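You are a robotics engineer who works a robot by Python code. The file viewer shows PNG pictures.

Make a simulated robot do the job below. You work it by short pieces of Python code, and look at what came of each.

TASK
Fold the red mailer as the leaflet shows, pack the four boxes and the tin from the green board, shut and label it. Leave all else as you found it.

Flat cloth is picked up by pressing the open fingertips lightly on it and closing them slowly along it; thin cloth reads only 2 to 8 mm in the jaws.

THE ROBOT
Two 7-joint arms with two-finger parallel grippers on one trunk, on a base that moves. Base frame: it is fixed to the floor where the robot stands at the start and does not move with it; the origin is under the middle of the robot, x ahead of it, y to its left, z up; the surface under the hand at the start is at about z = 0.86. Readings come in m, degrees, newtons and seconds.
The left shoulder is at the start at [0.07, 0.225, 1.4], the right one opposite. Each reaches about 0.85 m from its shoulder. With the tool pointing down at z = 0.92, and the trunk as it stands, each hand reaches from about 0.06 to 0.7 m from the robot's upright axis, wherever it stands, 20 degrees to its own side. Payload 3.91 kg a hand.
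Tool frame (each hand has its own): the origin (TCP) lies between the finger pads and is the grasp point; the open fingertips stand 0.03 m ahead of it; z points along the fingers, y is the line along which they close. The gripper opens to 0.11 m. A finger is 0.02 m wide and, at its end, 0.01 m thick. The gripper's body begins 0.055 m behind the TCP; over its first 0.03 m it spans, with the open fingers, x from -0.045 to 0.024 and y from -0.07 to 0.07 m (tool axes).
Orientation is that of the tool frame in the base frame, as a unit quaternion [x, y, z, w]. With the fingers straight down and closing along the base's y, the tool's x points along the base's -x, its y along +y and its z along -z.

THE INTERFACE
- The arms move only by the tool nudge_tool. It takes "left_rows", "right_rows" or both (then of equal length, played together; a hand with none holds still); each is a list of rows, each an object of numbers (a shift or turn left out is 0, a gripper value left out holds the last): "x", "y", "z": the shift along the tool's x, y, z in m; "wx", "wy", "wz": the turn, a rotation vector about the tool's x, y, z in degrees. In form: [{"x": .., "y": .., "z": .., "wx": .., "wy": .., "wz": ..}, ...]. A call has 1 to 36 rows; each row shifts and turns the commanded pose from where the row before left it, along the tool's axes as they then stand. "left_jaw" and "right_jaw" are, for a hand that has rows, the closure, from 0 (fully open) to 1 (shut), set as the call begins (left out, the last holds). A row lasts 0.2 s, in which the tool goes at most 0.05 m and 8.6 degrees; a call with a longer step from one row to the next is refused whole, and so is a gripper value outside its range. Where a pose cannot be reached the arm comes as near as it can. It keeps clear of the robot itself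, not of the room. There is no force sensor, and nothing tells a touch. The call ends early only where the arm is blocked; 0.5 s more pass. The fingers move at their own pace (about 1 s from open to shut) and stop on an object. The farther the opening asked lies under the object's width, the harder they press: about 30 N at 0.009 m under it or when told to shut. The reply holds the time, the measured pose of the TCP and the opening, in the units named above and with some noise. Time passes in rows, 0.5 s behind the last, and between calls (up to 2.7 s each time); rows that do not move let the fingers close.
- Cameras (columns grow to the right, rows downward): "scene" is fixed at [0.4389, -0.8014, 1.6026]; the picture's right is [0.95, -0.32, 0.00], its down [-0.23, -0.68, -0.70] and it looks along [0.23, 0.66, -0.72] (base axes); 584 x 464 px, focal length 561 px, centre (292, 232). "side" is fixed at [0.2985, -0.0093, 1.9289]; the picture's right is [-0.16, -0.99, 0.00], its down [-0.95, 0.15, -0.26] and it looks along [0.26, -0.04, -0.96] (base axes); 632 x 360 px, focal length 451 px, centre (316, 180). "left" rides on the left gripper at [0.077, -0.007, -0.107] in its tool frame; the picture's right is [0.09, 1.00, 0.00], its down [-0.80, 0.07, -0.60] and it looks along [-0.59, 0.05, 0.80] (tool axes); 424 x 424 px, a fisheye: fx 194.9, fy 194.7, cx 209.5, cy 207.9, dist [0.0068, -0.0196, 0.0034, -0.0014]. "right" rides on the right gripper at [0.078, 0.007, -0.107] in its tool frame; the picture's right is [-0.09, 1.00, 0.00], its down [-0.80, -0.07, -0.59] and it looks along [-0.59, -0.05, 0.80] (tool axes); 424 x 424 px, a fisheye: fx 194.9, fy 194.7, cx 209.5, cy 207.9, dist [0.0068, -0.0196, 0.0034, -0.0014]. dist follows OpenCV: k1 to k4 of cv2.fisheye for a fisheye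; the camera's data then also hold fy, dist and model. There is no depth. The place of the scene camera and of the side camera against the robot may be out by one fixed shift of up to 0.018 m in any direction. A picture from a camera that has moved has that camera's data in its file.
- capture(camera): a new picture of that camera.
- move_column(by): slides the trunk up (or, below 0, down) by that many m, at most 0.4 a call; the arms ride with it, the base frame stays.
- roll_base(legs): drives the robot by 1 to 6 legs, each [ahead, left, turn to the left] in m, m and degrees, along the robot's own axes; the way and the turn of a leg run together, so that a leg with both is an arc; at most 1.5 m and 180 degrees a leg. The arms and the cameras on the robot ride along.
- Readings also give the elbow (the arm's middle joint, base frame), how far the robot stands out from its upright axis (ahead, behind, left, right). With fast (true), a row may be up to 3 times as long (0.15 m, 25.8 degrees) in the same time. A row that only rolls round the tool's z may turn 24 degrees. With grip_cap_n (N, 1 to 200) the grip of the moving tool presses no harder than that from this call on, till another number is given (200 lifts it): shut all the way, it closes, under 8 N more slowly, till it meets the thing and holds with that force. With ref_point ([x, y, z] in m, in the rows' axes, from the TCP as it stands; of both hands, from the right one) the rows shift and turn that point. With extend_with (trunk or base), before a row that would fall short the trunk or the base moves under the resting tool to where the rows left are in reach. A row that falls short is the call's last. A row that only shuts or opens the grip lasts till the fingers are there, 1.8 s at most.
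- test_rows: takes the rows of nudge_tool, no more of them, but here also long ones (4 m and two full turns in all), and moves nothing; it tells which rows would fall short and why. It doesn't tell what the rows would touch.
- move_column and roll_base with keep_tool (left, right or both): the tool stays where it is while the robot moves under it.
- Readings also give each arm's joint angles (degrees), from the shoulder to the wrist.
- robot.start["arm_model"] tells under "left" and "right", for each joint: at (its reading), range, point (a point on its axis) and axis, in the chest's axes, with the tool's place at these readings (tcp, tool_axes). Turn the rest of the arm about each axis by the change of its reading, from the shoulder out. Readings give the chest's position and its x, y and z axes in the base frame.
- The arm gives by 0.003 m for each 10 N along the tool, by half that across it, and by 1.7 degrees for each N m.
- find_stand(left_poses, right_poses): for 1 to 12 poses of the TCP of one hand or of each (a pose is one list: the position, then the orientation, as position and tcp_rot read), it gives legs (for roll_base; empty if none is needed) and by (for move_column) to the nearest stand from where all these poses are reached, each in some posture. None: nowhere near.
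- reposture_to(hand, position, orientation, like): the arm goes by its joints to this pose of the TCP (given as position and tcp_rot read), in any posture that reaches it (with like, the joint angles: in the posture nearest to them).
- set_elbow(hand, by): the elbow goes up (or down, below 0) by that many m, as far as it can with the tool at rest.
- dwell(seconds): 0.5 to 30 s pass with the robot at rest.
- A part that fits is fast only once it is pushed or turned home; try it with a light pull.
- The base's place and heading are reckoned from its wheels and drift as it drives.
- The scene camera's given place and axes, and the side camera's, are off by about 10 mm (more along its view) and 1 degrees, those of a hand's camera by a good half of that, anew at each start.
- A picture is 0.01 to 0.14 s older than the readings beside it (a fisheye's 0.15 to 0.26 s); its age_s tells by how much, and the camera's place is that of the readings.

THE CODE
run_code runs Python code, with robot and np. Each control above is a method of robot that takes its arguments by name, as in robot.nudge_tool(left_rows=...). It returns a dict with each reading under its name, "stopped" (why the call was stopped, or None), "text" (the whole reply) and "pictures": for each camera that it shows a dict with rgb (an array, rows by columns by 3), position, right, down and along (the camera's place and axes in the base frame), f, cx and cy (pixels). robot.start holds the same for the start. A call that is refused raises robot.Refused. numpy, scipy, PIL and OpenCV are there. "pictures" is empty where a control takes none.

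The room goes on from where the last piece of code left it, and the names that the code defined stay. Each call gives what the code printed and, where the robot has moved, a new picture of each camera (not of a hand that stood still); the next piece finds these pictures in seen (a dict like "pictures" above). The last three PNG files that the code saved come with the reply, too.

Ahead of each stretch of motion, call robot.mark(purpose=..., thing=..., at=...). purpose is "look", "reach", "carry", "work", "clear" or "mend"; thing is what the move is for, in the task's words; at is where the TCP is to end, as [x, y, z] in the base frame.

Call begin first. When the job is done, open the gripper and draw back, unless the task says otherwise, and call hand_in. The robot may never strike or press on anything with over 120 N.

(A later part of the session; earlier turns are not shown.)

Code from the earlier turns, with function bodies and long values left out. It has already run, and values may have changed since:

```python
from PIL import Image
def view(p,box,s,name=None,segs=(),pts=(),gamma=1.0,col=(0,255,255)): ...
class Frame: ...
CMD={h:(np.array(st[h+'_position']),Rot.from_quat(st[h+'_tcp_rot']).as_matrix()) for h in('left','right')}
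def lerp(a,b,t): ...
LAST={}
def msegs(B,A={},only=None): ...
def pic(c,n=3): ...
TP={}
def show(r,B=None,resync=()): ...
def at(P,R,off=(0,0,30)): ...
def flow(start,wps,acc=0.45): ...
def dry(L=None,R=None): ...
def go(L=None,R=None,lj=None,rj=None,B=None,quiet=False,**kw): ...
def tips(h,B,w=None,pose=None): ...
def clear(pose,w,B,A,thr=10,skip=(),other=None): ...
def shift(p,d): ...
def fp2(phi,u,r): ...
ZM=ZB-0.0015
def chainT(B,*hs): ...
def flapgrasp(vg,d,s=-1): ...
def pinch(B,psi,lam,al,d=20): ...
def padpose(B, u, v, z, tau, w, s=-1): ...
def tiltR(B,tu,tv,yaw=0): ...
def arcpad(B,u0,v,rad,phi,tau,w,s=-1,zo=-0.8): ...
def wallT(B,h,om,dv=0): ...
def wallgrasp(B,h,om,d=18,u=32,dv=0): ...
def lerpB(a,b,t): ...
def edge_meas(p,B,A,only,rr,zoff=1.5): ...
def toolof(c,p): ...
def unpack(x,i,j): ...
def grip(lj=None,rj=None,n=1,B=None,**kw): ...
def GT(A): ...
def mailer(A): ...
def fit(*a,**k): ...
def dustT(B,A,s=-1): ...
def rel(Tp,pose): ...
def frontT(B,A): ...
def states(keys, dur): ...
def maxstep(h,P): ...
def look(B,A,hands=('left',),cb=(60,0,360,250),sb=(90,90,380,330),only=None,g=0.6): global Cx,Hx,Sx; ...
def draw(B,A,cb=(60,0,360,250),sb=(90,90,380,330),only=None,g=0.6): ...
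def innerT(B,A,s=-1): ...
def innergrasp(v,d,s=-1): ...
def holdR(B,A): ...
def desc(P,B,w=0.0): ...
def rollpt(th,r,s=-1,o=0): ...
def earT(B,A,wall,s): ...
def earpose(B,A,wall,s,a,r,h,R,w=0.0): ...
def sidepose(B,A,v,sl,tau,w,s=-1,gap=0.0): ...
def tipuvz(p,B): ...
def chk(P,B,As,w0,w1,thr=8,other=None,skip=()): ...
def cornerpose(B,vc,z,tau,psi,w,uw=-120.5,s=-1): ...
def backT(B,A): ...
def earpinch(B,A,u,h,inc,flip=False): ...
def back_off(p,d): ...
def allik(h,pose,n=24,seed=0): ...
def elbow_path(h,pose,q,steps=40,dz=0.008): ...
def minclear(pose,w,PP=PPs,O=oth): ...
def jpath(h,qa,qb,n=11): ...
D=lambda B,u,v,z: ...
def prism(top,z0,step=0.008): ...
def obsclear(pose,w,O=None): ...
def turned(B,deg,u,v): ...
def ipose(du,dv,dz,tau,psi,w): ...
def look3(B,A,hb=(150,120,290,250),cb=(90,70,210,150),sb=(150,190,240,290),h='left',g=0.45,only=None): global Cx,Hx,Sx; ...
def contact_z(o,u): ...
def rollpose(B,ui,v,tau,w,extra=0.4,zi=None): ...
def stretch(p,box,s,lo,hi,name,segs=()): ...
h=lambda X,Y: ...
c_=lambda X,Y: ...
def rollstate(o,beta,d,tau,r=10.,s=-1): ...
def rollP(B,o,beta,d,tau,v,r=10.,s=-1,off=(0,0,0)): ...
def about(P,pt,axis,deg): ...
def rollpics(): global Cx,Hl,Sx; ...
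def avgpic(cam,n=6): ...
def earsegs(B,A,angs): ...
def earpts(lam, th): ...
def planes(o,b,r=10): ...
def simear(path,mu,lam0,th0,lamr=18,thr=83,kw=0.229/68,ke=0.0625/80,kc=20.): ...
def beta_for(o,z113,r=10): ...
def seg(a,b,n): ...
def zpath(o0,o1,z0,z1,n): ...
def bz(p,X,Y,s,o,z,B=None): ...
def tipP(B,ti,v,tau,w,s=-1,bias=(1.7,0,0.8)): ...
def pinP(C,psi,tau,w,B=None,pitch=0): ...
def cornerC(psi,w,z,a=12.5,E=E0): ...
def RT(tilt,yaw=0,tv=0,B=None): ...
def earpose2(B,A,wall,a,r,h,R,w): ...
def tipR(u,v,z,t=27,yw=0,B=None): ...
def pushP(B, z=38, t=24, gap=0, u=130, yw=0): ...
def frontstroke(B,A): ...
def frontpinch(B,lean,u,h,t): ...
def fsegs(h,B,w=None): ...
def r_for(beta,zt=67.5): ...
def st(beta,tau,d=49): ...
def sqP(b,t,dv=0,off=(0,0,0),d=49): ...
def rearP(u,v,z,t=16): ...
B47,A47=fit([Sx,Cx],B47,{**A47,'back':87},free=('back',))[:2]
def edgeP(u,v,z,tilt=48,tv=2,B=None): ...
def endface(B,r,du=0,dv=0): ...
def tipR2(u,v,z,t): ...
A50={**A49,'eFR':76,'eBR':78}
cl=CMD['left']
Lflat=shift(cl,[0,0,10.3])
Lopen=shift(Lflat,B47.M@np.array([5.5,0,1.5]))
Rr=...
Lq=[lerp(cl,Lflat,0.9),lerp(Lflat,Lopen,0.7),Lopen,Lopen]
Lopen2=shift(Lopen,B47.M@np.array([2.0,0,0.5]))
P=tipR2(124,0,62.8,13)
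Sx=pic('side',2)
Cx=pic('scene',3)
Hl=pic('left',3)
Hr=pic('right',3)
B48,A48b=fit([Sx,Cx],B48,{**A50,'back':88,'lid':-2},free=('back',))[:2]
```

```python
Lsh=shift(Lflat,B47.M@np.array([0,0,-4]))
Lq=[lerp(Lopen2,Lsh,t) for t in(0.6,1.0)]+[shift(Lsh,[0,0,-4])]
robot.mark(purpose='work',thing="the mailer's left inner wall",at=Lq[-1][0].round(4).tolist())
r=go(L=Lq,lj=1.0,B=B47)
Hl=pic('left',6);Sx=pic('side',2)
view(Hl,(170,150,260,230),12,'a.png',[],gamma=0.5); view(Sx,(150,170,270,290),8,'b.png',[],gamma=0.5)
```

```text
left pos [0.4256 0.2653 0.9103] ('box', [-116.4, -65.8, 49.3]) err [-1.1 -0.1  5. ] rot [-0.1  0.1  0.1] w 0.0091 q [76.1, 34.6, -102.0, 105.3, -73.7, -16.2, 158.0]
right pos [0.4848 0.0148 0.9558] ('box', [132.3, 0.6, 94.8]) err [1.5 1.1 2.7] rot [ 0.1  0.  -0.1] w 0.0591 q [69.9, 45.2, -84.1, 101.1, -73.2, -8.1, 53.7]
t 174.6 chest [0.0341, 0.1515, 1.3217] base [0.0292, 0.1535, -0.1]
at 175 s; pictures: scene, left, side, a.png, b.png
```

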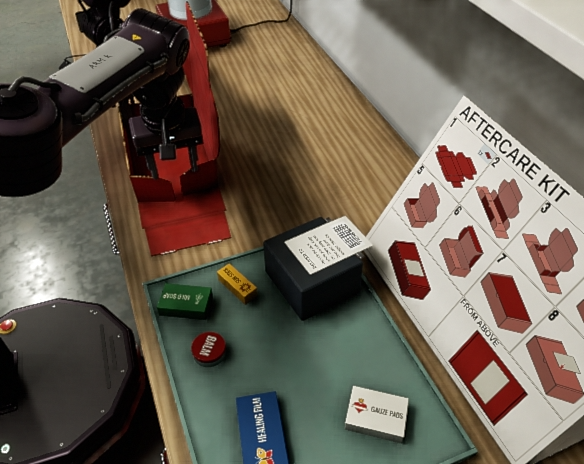

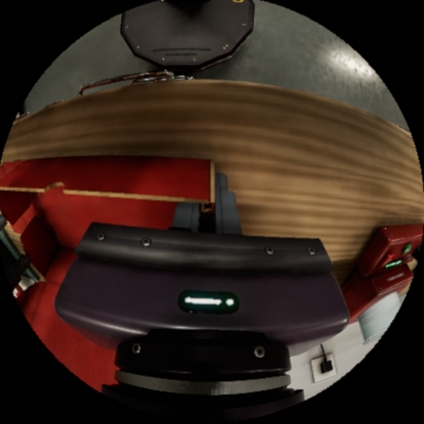

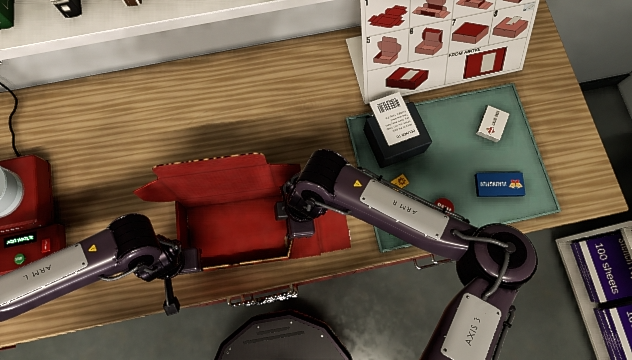

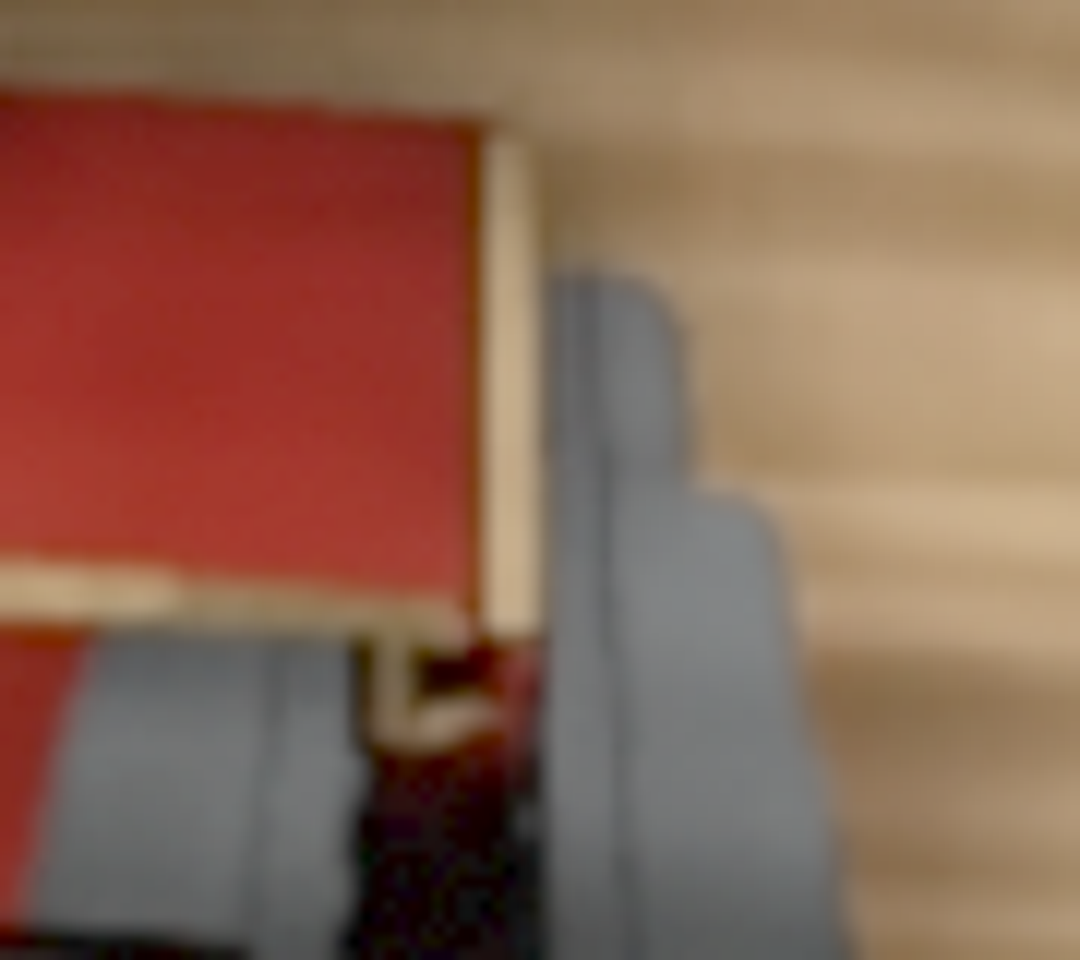

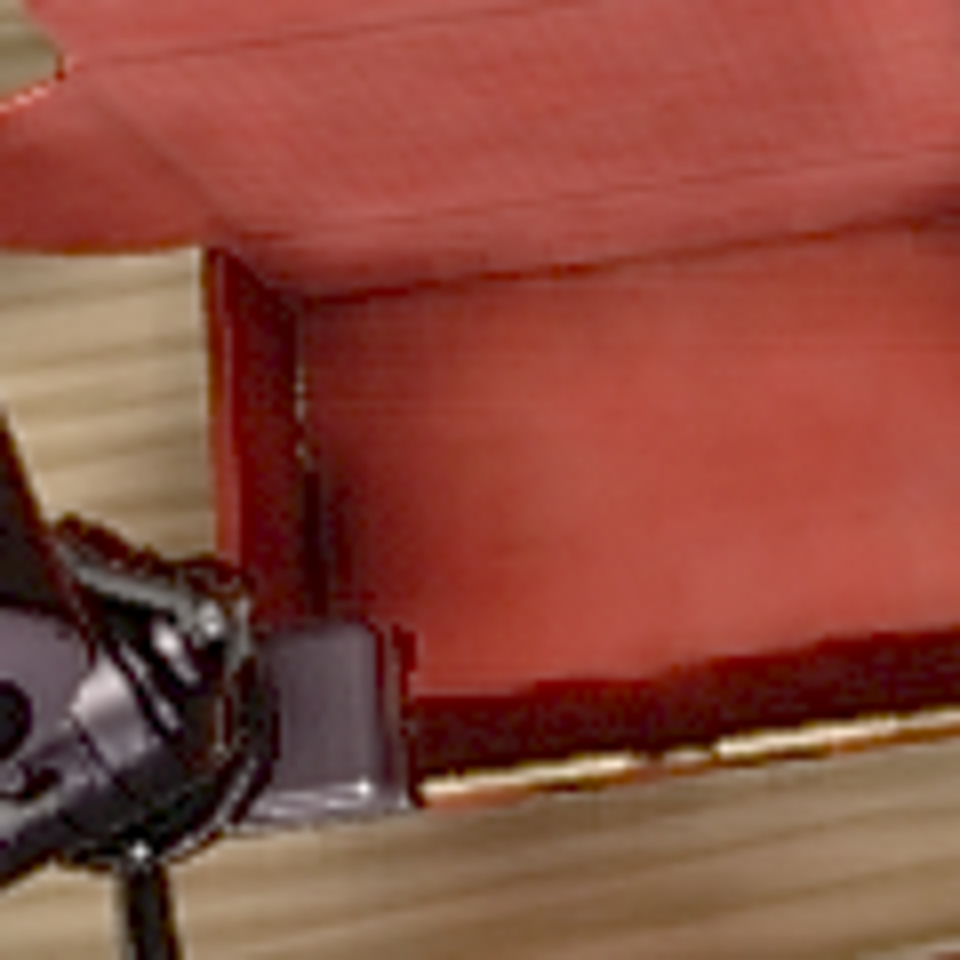

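```python
A51={**A50,'back':88,'lid':-2,'front':89,'rL':66,'iL':114,'eFR':73,'eBR':79}
B49=Frame(*B47.p(-2,-1.2,0)[:2],-1.4,ZM); BL=B49
Lact=TP['left']
hovT=edgeP(-110.3,22,79); w3=edgeP(-75,22,96,47)
w1=at(BL.p(122,3,92),tiltR(BL,-17,0,88)); w2=at(BL.p(40,3,105),tiltR(BL,-34,3,42))
PRi=flow(CMD['right'],[(w1,0.14,0.02),(w2,0.225,0.04),(w3,0.225,0.02),(hovT,0.09)])
for p in PRi[::2]+[edgeP(-111,22,69)]: print(BL.inv(p[0]+p[1][:,2]*0.03).round(0).tolist(),clear(p,0.02,B49,A51,14,other=(Lact,0.009)))
print(dry(R=PRi+[edgeP(-111,22,58)]))
```

```text
[124.0, 2.0, 79.0] {}
[103.0, 2.0, 95.0] {}
[77.0, 2.0, 99.0] {}
[52.0, 3.0, 103.0] {}
[18.0, 6.0, 105.0] {}
[-24.0, 12.0, 104.0] {}
[-65.0, 19.0, 103.0] {'tip/oth_box7': 28.7, 'body/oth_wrist8': 27.9, 'body/oth_wrist29': 18.2}
[-105.0, 22.0, 92.0] {'fing/oth_box7': 28.3, 'body/oth_box7': 25.0, 'body/oth_wrist8': 18.3, 'body/oth_wrist29': 8.2}
[-118.0, 22.0, 76.0] {'tip/eBL': 5.1, 'tip/oL': 6.9, 'tip/rL': 2.2, 'tip/iL': 2.2, 'cam/oth_body6': 20.8, 'fing/oth_box7': 27.7, 'carr/oth_box7': 25.0, 'body/oth_box7': 12.9, 'body/oth_wrist8': 17.6, 'wrist/oth_wrist8': 28.3, 'body/oth_wrist29': 7.5, 'wrist/oth_wrist29': 20.4}
every row is in reach
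at 175 s; pictures: scene, side
```

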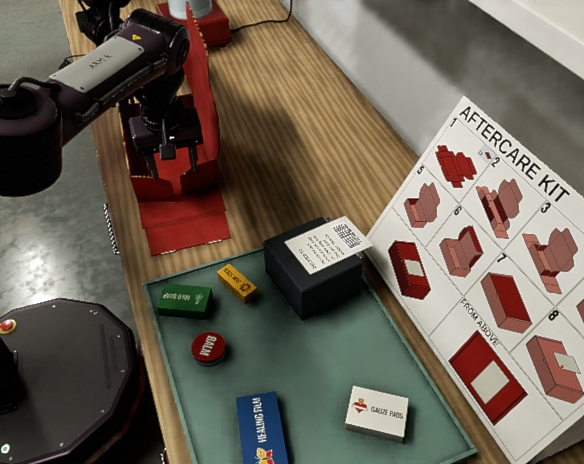

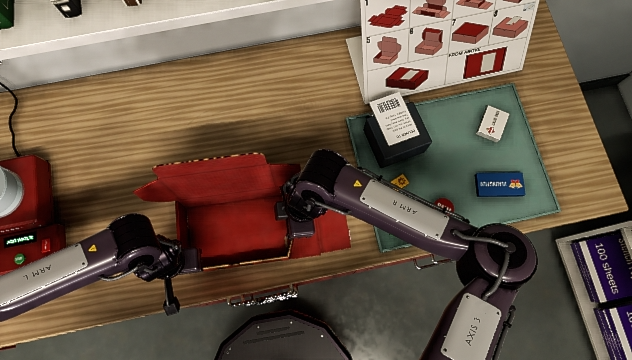

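```python
hovT=edgeP(-110.3,25,78); w3=edgeP(-75,24,95,47)
PRi=flow(CMD['right'],[(w1,0.16,0.02),(w2,0.225,0.04),(w3,0.225,0.02),(hovT,0.1)])
Lr=shift(CMD['left'],B47.M@np.array([-2,0,3]))
Lq=[lerp(CMD['left'],Lr,min(1,(i+1)/2)) for i in range(len(PRi))]
robot.mark(purpose='reach',thing="top of the mailer's left wall",at=hovT[0].round(4).tolist())
r=go(L=Lq,R=PRi,rj=1.0,B=B49)
du=B49.inv(TP['left'][0])[0]+114.4; print('wall off',du)
ue=tips('right',B49,0.002)[:2,0].mean(); print('edge',ue)
uc=-110.3+(-111.7+du-ue)
Rr=[edgeP(uc,25,73),edgeP(uc,25,69),edgeP(uc-0.3,25,65),edgeP(uc-0.6,25,61),edgeP(uc-0.9,25,59)]
robot.mark(purpose='work',thing="top of the mailer's left wall",at=Rr[-1][0].round(4).tolist())
r=go(L=[CMD['left']]*len(Rr),R=Rr,lj=1.0,B=B49,grip_cap_n=9)
print(r['text'][:60]); print(tips('right',B49,0.002).round(1)[[0,1]])
Hl=pic('left',6);Hr=pic('right',6)
view(Hl,(170,150,260,230),12,'a.png',[],gamma=0.5); view(Hr,(110,110,260,250),7,'b.png',[],gamma=0.45)
```

```text
left pos [0.4252 0.266  0.9103] ('box', [-115.4, -64.5, 49.3]) err [ 0.1 -0.5  2.1] rot [-0.2  0.1  0.2] w 0.0083 q [76.3, 34.8, -101.9, 105.9, -74.0, -16.3, 158.5]
right pos [0.5127 0.2433 0.9665] ('box', [-94.8, 23.5, 105.5]) err [-0.1 -0.5  0. ] rot [ 0.1 -0.1 -0.2] w 0.0 q [50.7, 24.3, -67.7, 87.0, -51.2, -5.0, 132.3]
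t 179.3 chest [0.0362, 0.1507, 1.3194] base [0.0292, 0.1535, -0.1]
wall off -0.9667105794618607
edge -110.34085299506751
left pos [0.4253 0.2663 0.9101] ('box', [-115.7, -64.4, 49.1]) err [-0.2 -0.4  1.9] rot [-0.2  0.   0.2] w 0.0087 q [76.2, 34.9, -101.9, 105.3, -73.7, -16.1, 157.8]
right pos [0.5144 0.246  0.96  ] ('box', [-97.5, 25.2, 99.0]) err [ 0.4  1.2 12.5] rot [0.3 1.1 0.2] w 0.0 q [49.8, 23.5, -68.0, 84.9, -49.7, -3.6, 130.1]
t 180.5 chest [0.0327, 0.1494, 1.3205] base [0.0292, 0.1534, -0.1]
clock: 180.5
left_position: [0.426, 0.2654, 0.91]
left_tcp_r
[[-113.5   36.3   72.1]
 [-113.8   16.4   71.4]]
at 181 s; pictures: scene, right, side, a.png, b.png
```

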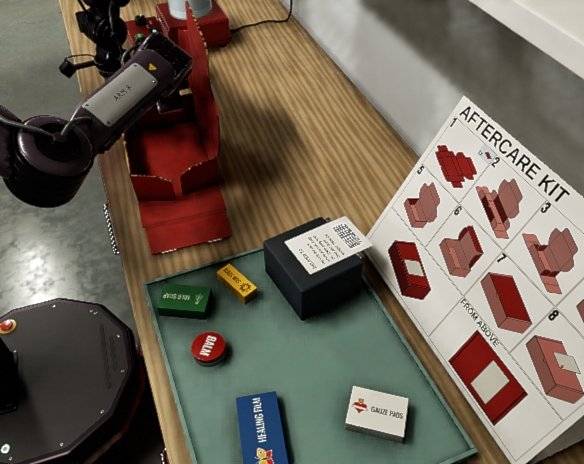

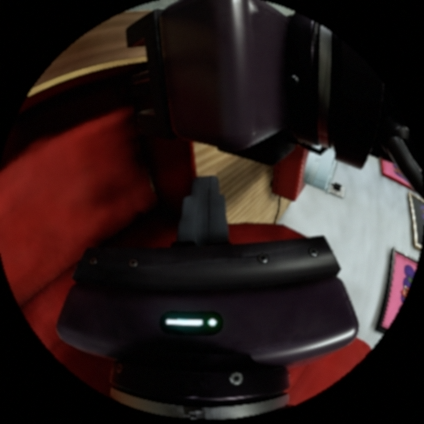

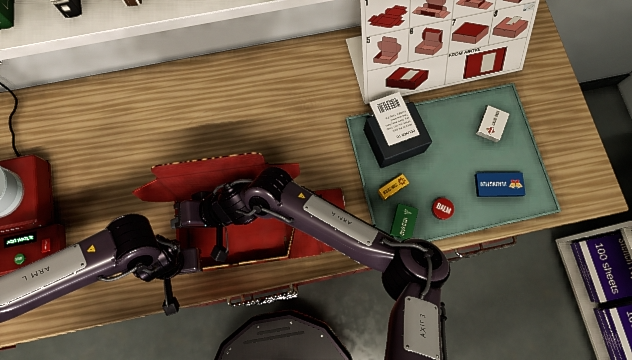

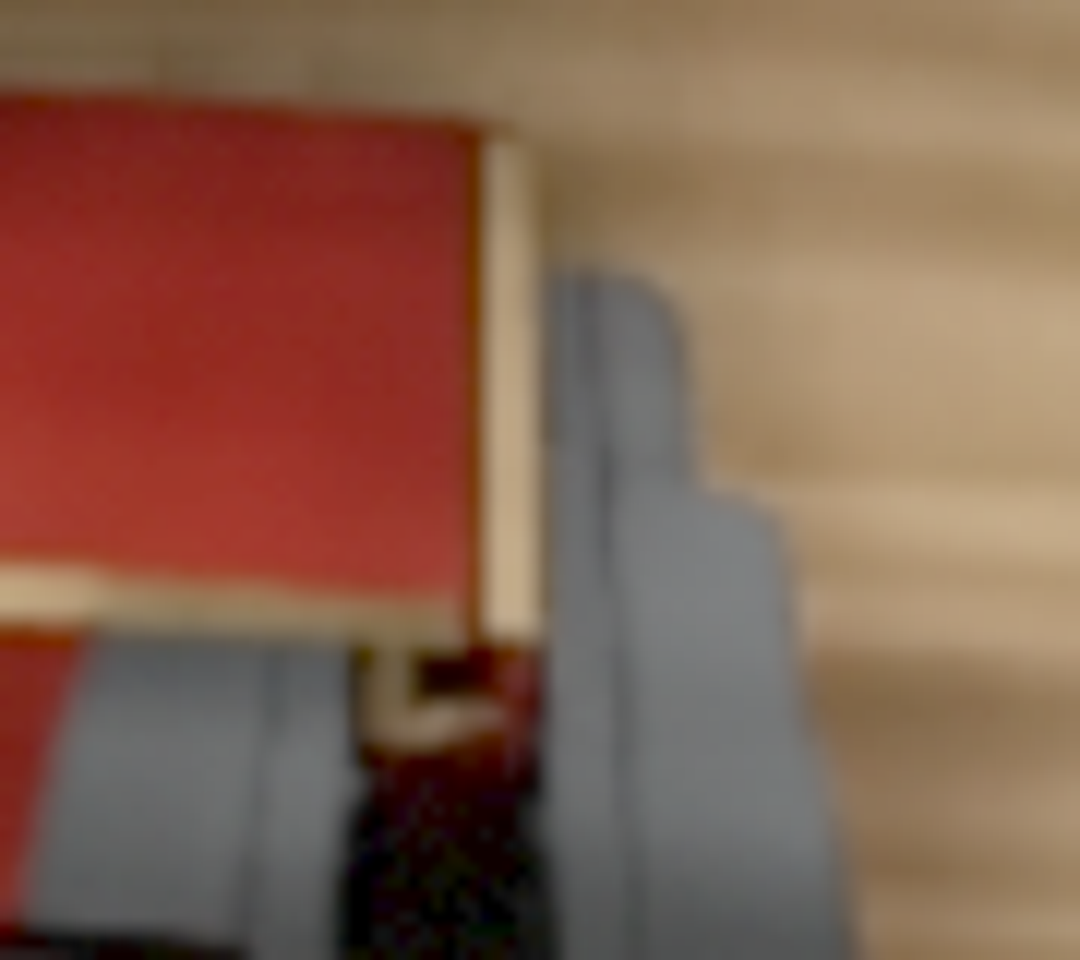

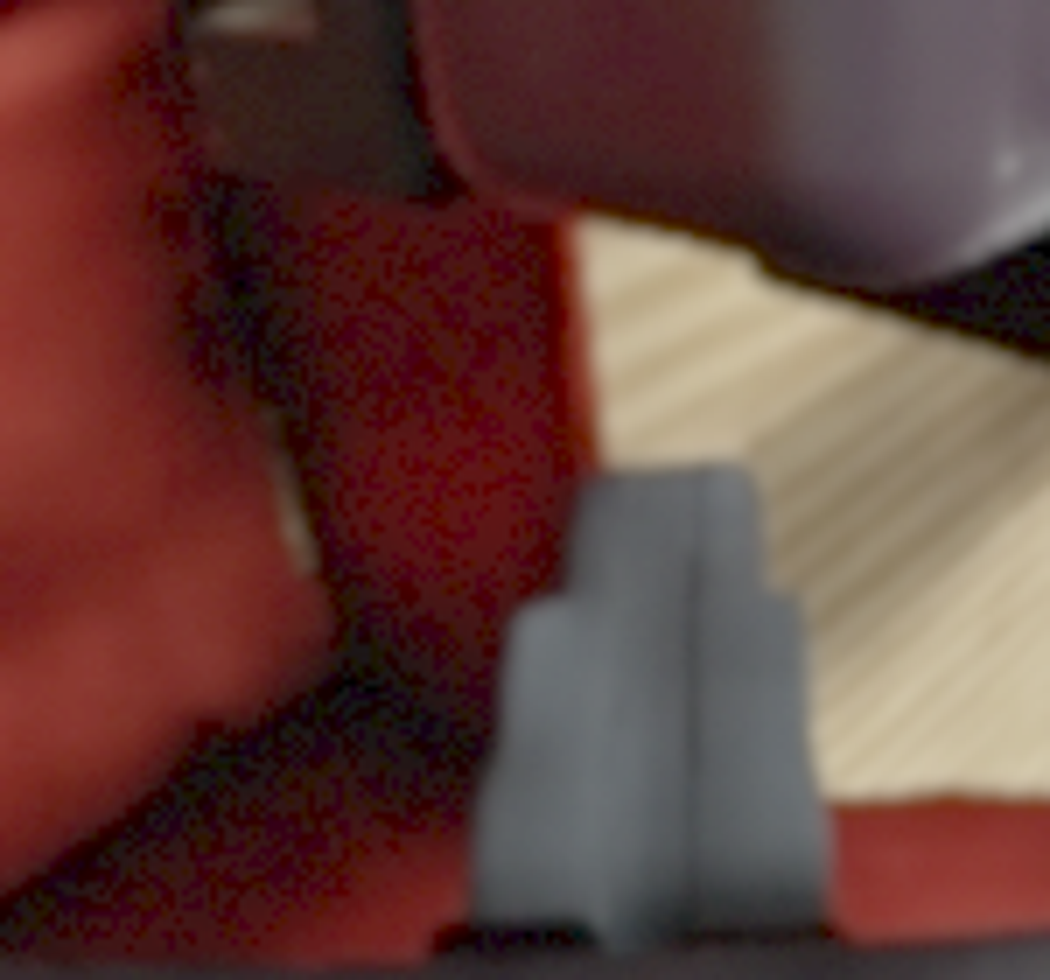

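```python
import inspect, linecache
print(A51, B49.o, B49.ang)
look3(B49,None)
print(LAST['r']['text'])
```

```text
{'back': 88, 'dL': 14, 'dR': np.float64(-0.30928879067719617), 'eBL': 90, 'eBR': 79, 'eFL': 90, 'front': 89, 'h': 0, 'iL': 114, 'lid': -2, 'oL': 90, 'pitch': 0.0, 'rL': 66, 'sl': 23.0, 'tau': 44.99999999999999, 'tuck': np.float64(3.8931228183652618), 'v': -22.0, 'eFR': 73} [0.48686791 0.14909471 0.861     ] -1.4
clock: 180.5
left_position: [0.426, 0.2654, 0.91]
left_tcp_rot: [0.014, 1.0, 0.0, -0.001]
left_gripper_width: 0.0087
left_joint angles: [76.2, 34.9, -101.9, 105.3, -73.7, -16.1, 157.8]
left_elbow: [0.351, 0.5341, 1.2563]
right_position: [0.5131, 0.2464, 0.9589]
right_tcp_rot: [0.009, 0.909, 0.415, 0.025]
right_gripper_width: 0.0
right_joint angles: [49.8, 23.5, -68.0, 84.9, -49.7, -3.6, 130.1]
right_elbow: [0.3227, -0.1787, 1.1446]
left joints allow a turn about the tool's z of: [350.0, -10.0]
right joints allow a turn about the tool's z of: [70.0, -350.0]
trunk travel left (down, up): [-0.815, 0.125]
robot x, y, heading: [0.0292, 0.1534, -0.1]
stands out: [0.528, 0.265, 0.448, 0.406]
chest position: [0.0327, 0.1494, 1.3205]
chest axes: [[1.0, -0.0022, -0.0015], [0.0022, 1.0, 0.0008], [0.0015, -0.0008, 1.0]]
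at 181 s; pictures: a.png, b.png, c.png
```

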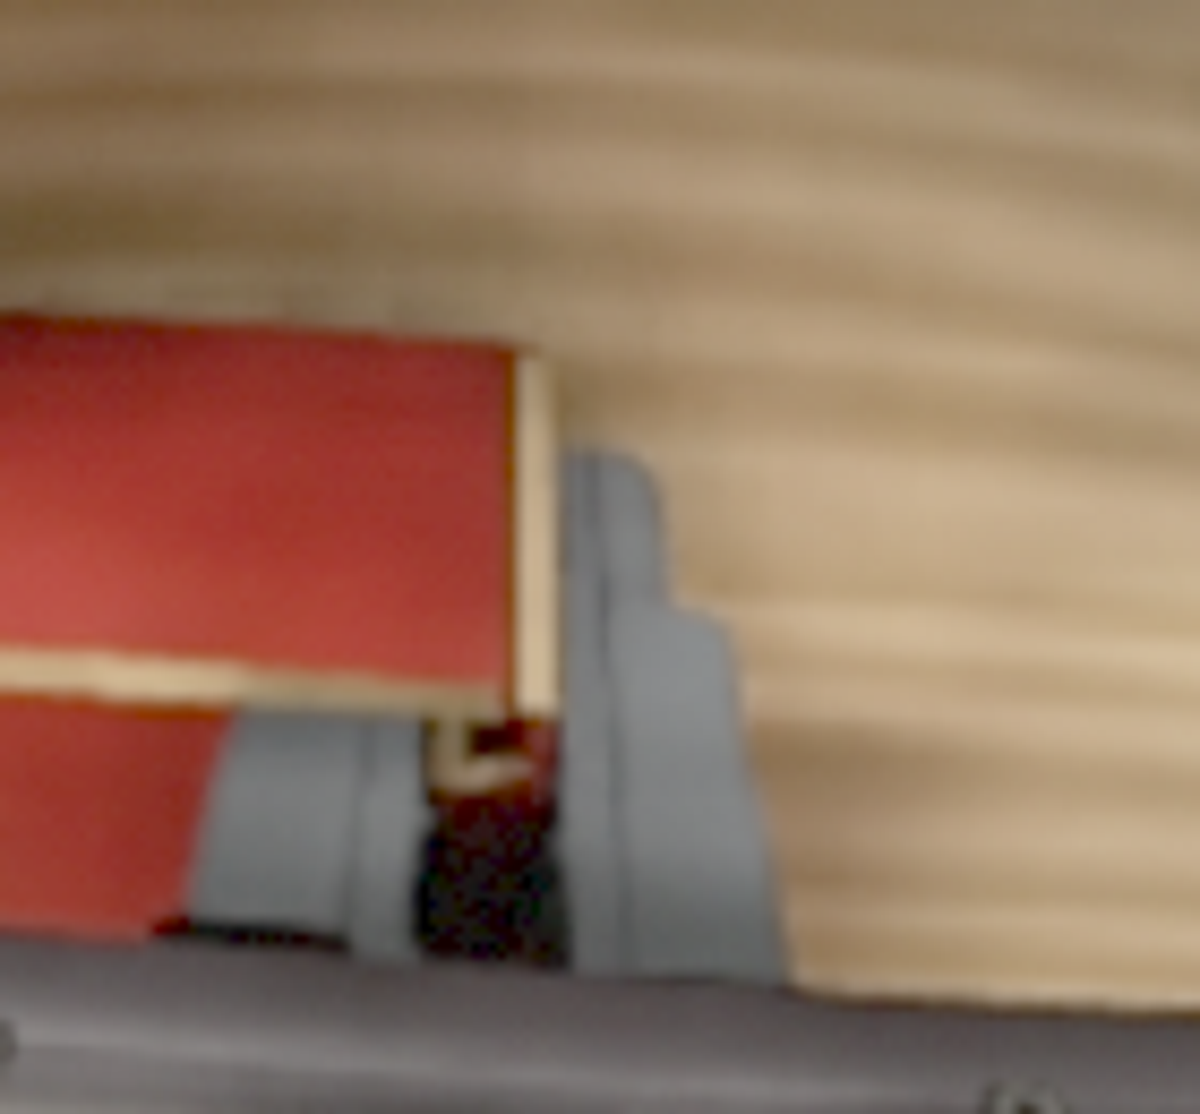

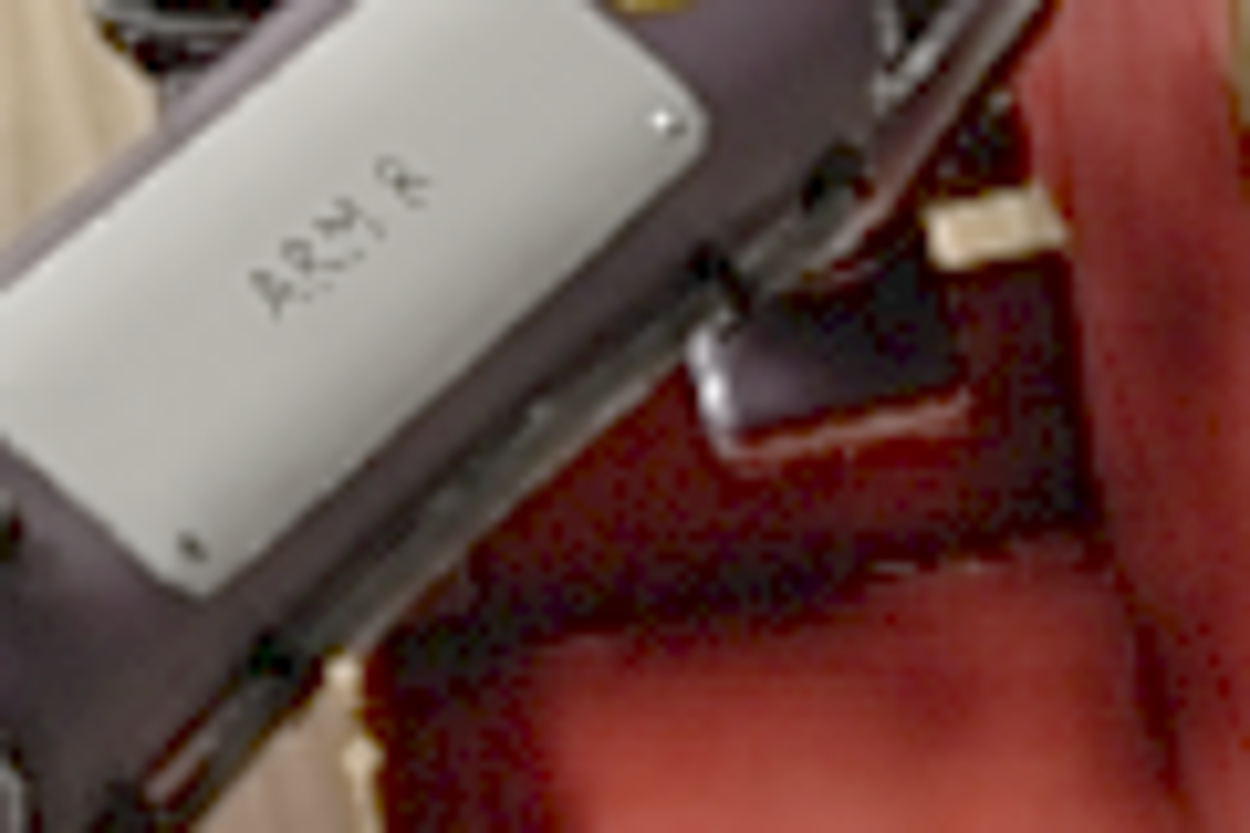

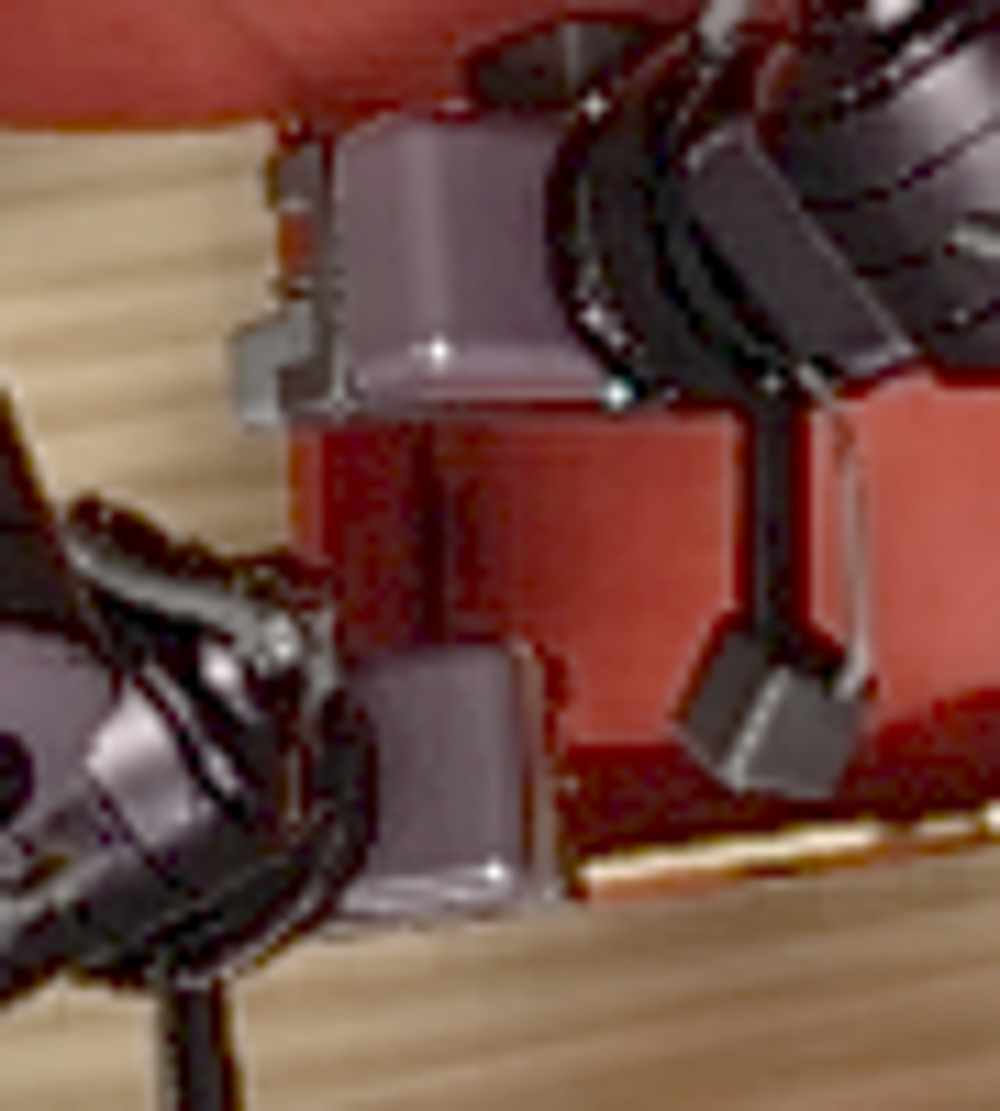

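```python
Rx=pic('right')
view(Rx,(0,0,424,424),2.8,'a.png',gamma=0.6); view(Cx,(0,0,584,464),2.2,'b.png',gamma=0.7); view(Sx,(0,0,632,360),2.1,'c.png',gamma=0.7)
```

```text
at 181 s; pictures: a.png, b.png, c.png
```

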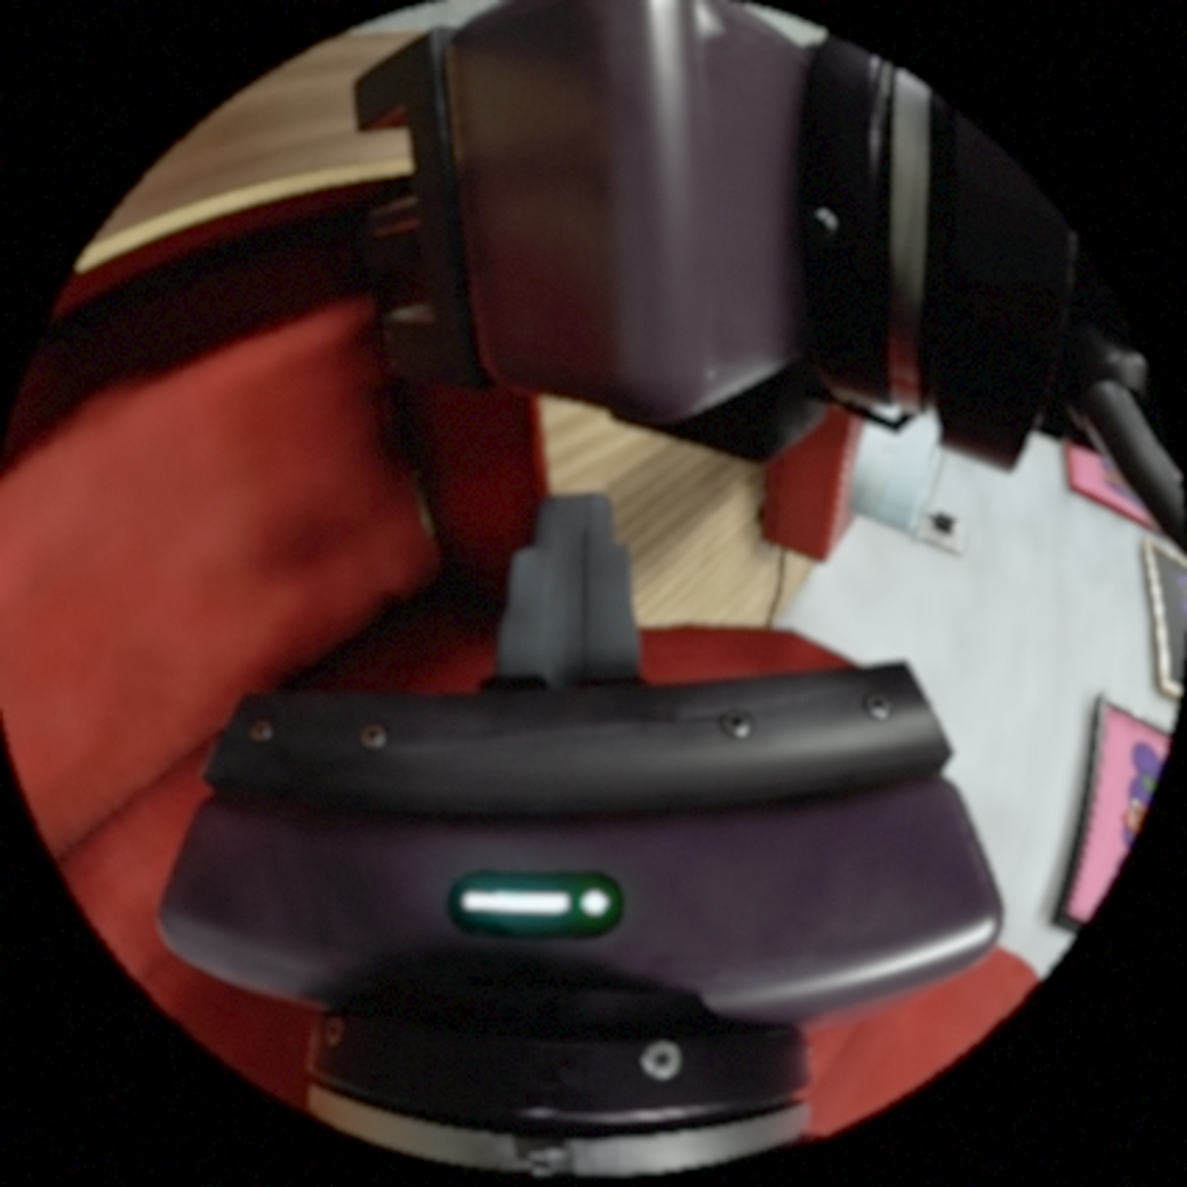

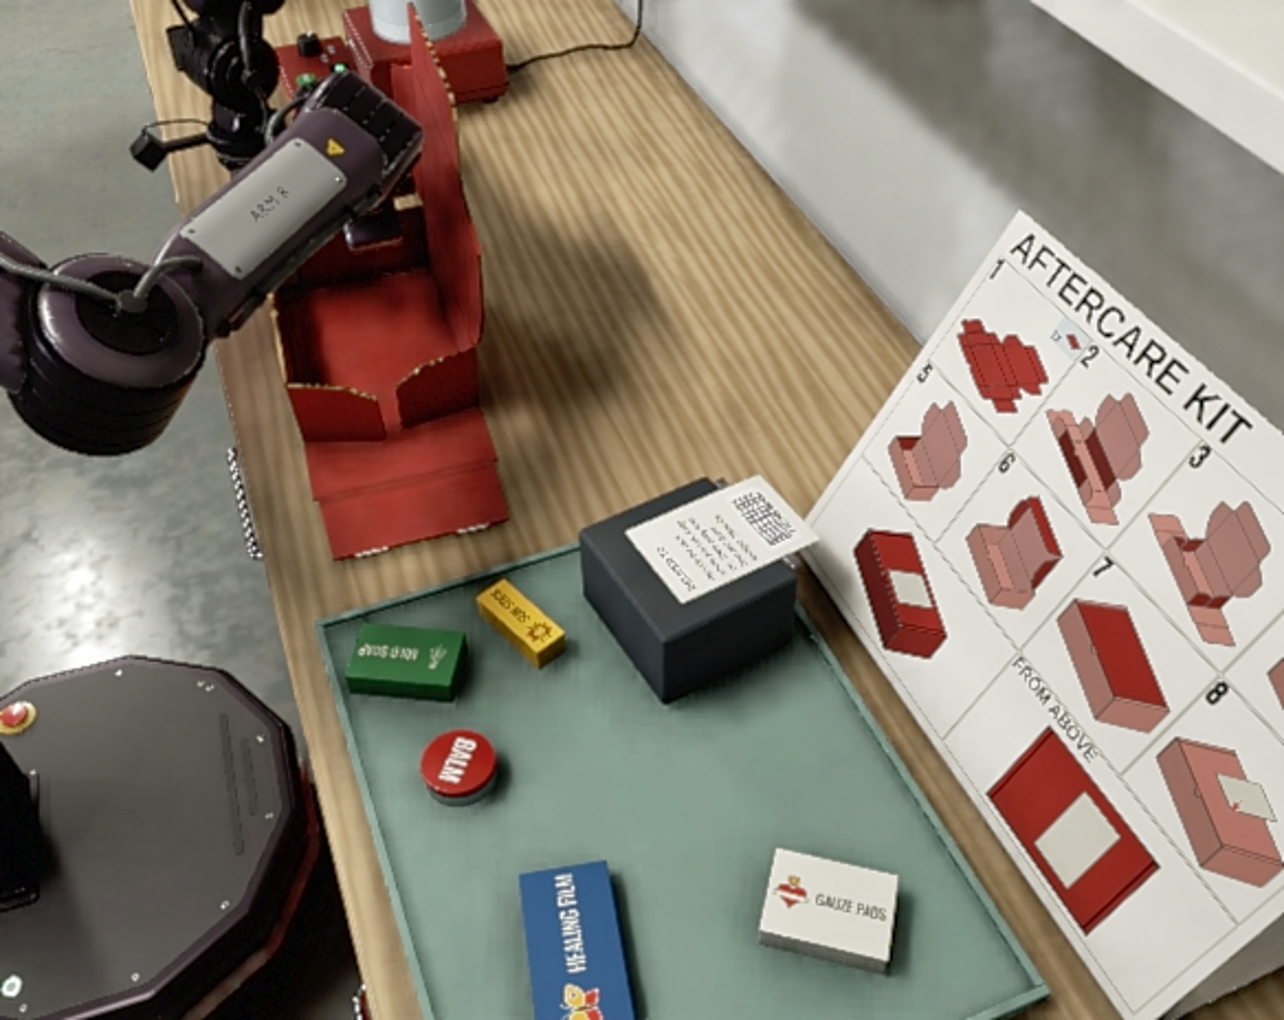

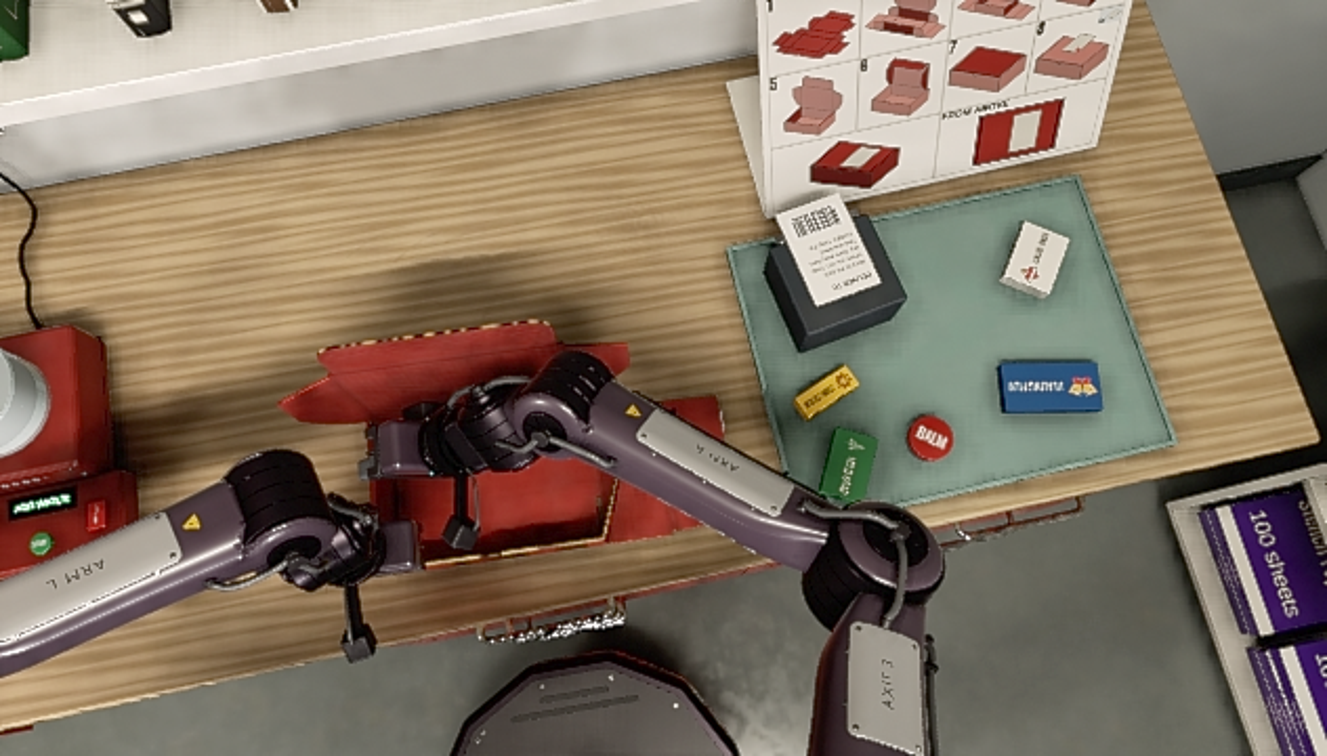

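```python
Rx=pic('right',24)
B=B49
slot=[B.p(-109.5,25,1.5),B.p(-109.5,57,1.5),B.p(-114.5,57,1.5),B.p(-114.5,25,1.5)]
sg=[(slot[i],slot[(i+1)%4]) for i in range(4)]
stretch(Rx,(120,120,220,230),11,0,110,'a.png')
stretch(Rx,(120,120,220,230),11,0,110,'b.png',sg+msegs(B,A51,['innerL','base']))
print(list(mailer(A51).keys()), B.inv(Rx['position']))
```

```text
['base', 'front', 'back', 'lid', 'tuck', 'eFL', 'eBL', 'dL', 'oL', 'rL', 'iL', 'slotL-1', 'slotL1', 'eFR', 'eBR', 'dR', 'oR', 'rR', 'iR', 'slotR-1', 'slotR1'] [-24.89530956 -58.32749191 172.68090964]
at 181 s; pictures: a.png, b.png
```

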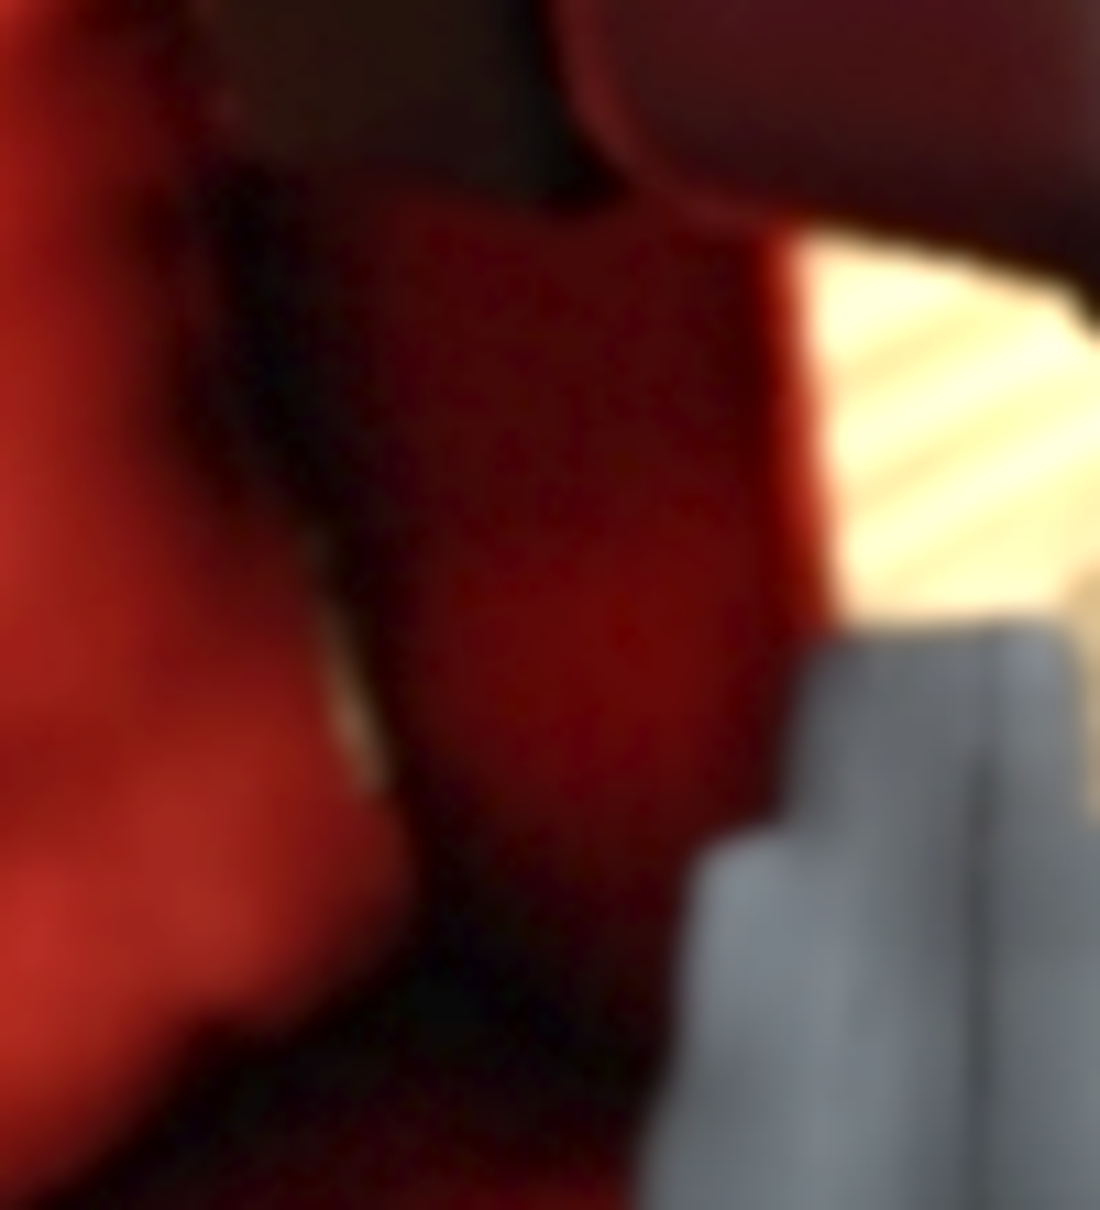

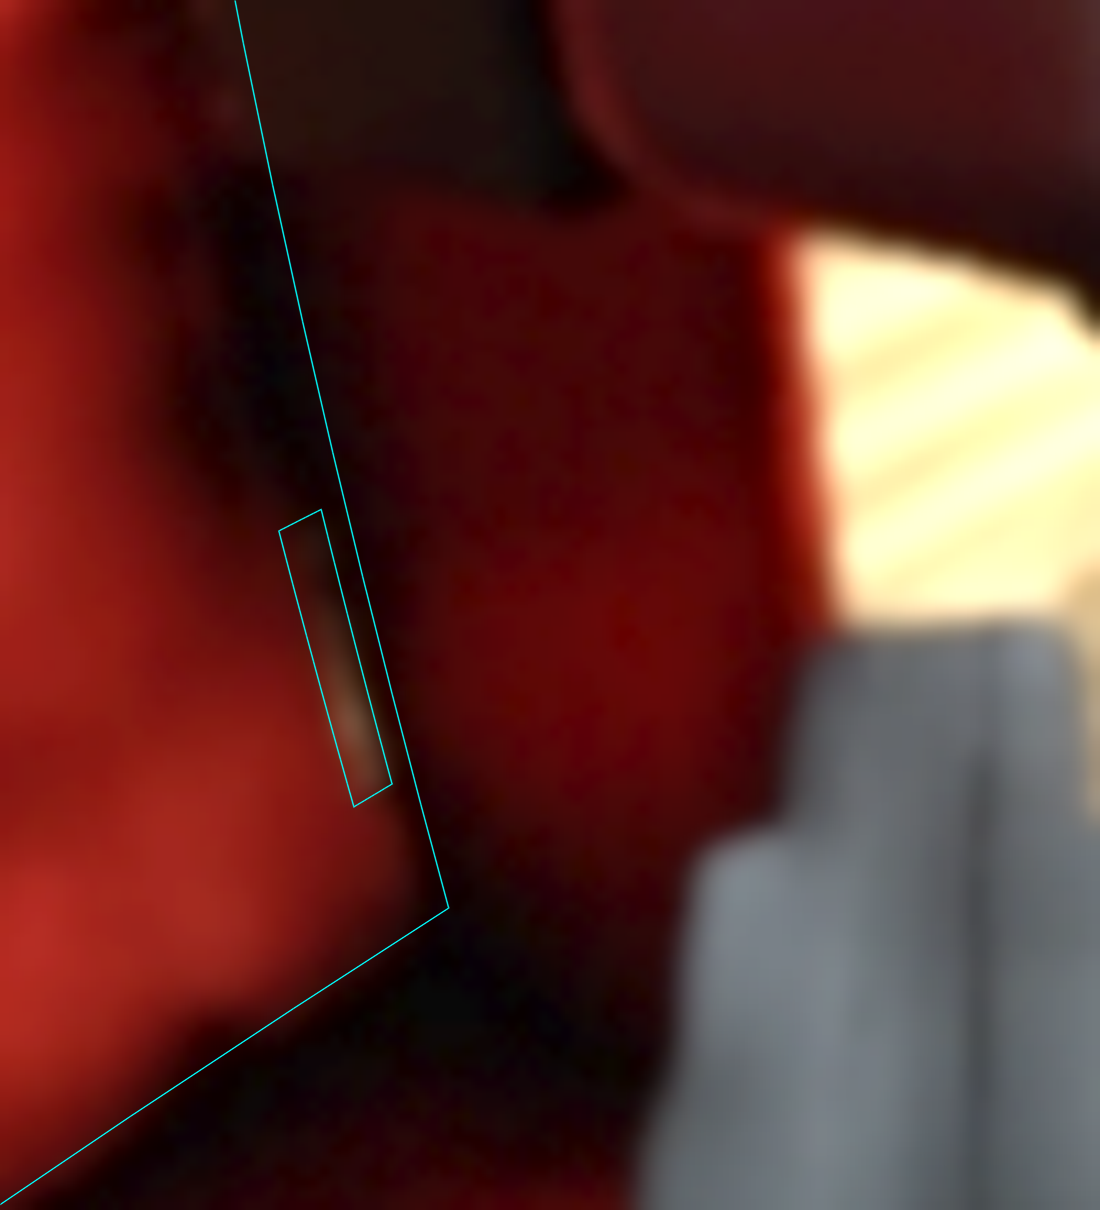

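```python
show(LAST['r'],B49)
H0=pic('left',8); R0=Rx
robot.mark(purpose='work',thing='left inner wall of the red mailer (press its tabs home)',at=CMD['left'][0].tolist())
r=grip(lj=1.0,n=2,B=B49,grip_cap_n=200)
print(r['text'][:300])
H1=pic('left',8); R1=pic('right',16)
a=view(H0,(170,160,250,230),7.5,gamma=0.5); b=view(H1,(170,160,250,230),7.5,gamma=0.5)
Image.fromarray(np.hstack([a,b])).save('a.png')
a=stretch(R0,(120,120,220,230),6,0,110,None); b=stretch(R1,(120,120,220,230),6,0,110,None)
Image.fromarray(np.hstack([a,b])).save('b.png')
```

```text
left pos [0.4253 0.2663 0.9101] ('box', [-115.7, -64.4, 49.1]) err [-0.2 -0.4  1.9] rot [-0.2  0.   0.2] w 0.0087 q [76.2, 34.9, -101.9, 105.3, -73.7, -16.1, 157.8]
right pos [0.5144 0.246  0.9599] ('box', [-97.5, 25.2, 98.9]) err [ 0.4  1.2 12.5] rot [0.3 1.1 0.2] w 0.0 q [49.8, 23.5, -68.0, 84.9, -49.7, -3.6, 130.1]
t 180.5 chest [0.0327, 0.1494, 1.3205] base [0.0292, 0.1534, -0.1]
left pos [0.4252 0.2667 0.91  ] ('box', [-116.1, -64.5, 49.0]) err [-0.6 -0.6  1.8] rot [-0.1  0.   0.3] w 0.0083 q [76.2, 35.0, -101.9, 105.4, -73.7, -16.1, 157.8]
right pos [0.5144 0.2461 0.9598] ('box', [-97.6, 25.2, 98.8]) err [ 0.3  1.3 12.3] rot [0.3 1.2 0.2] w 0.0 q [49.7, 23.6, -67.9, 84.8, -49.7, -3.5, 130.1]
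t 181.2 chest [0.0329, 0.1495, 1.3202] base [0.0292, 0.1534, -0.1]
clock: 181.2
left_position: [0.426, 0.2654, 0.91]
left_tcp_rot: [0.014, 1.0, 0.0, -0.001]
left_gripper_width: 0.0083
left_joint angles: [76.2, 35.0, -101.9, 105.4, -73.7, -16.1, 157.8]
left_elbow: [0.351, 0.5341, 1.2563]
right_position: [0.5132, 0.2466, 0.9587]
right_tcp_rot: [0.008, 0.909, 0.417, 0
at 181 s; pictures: scene, side, a.png, b.png
```

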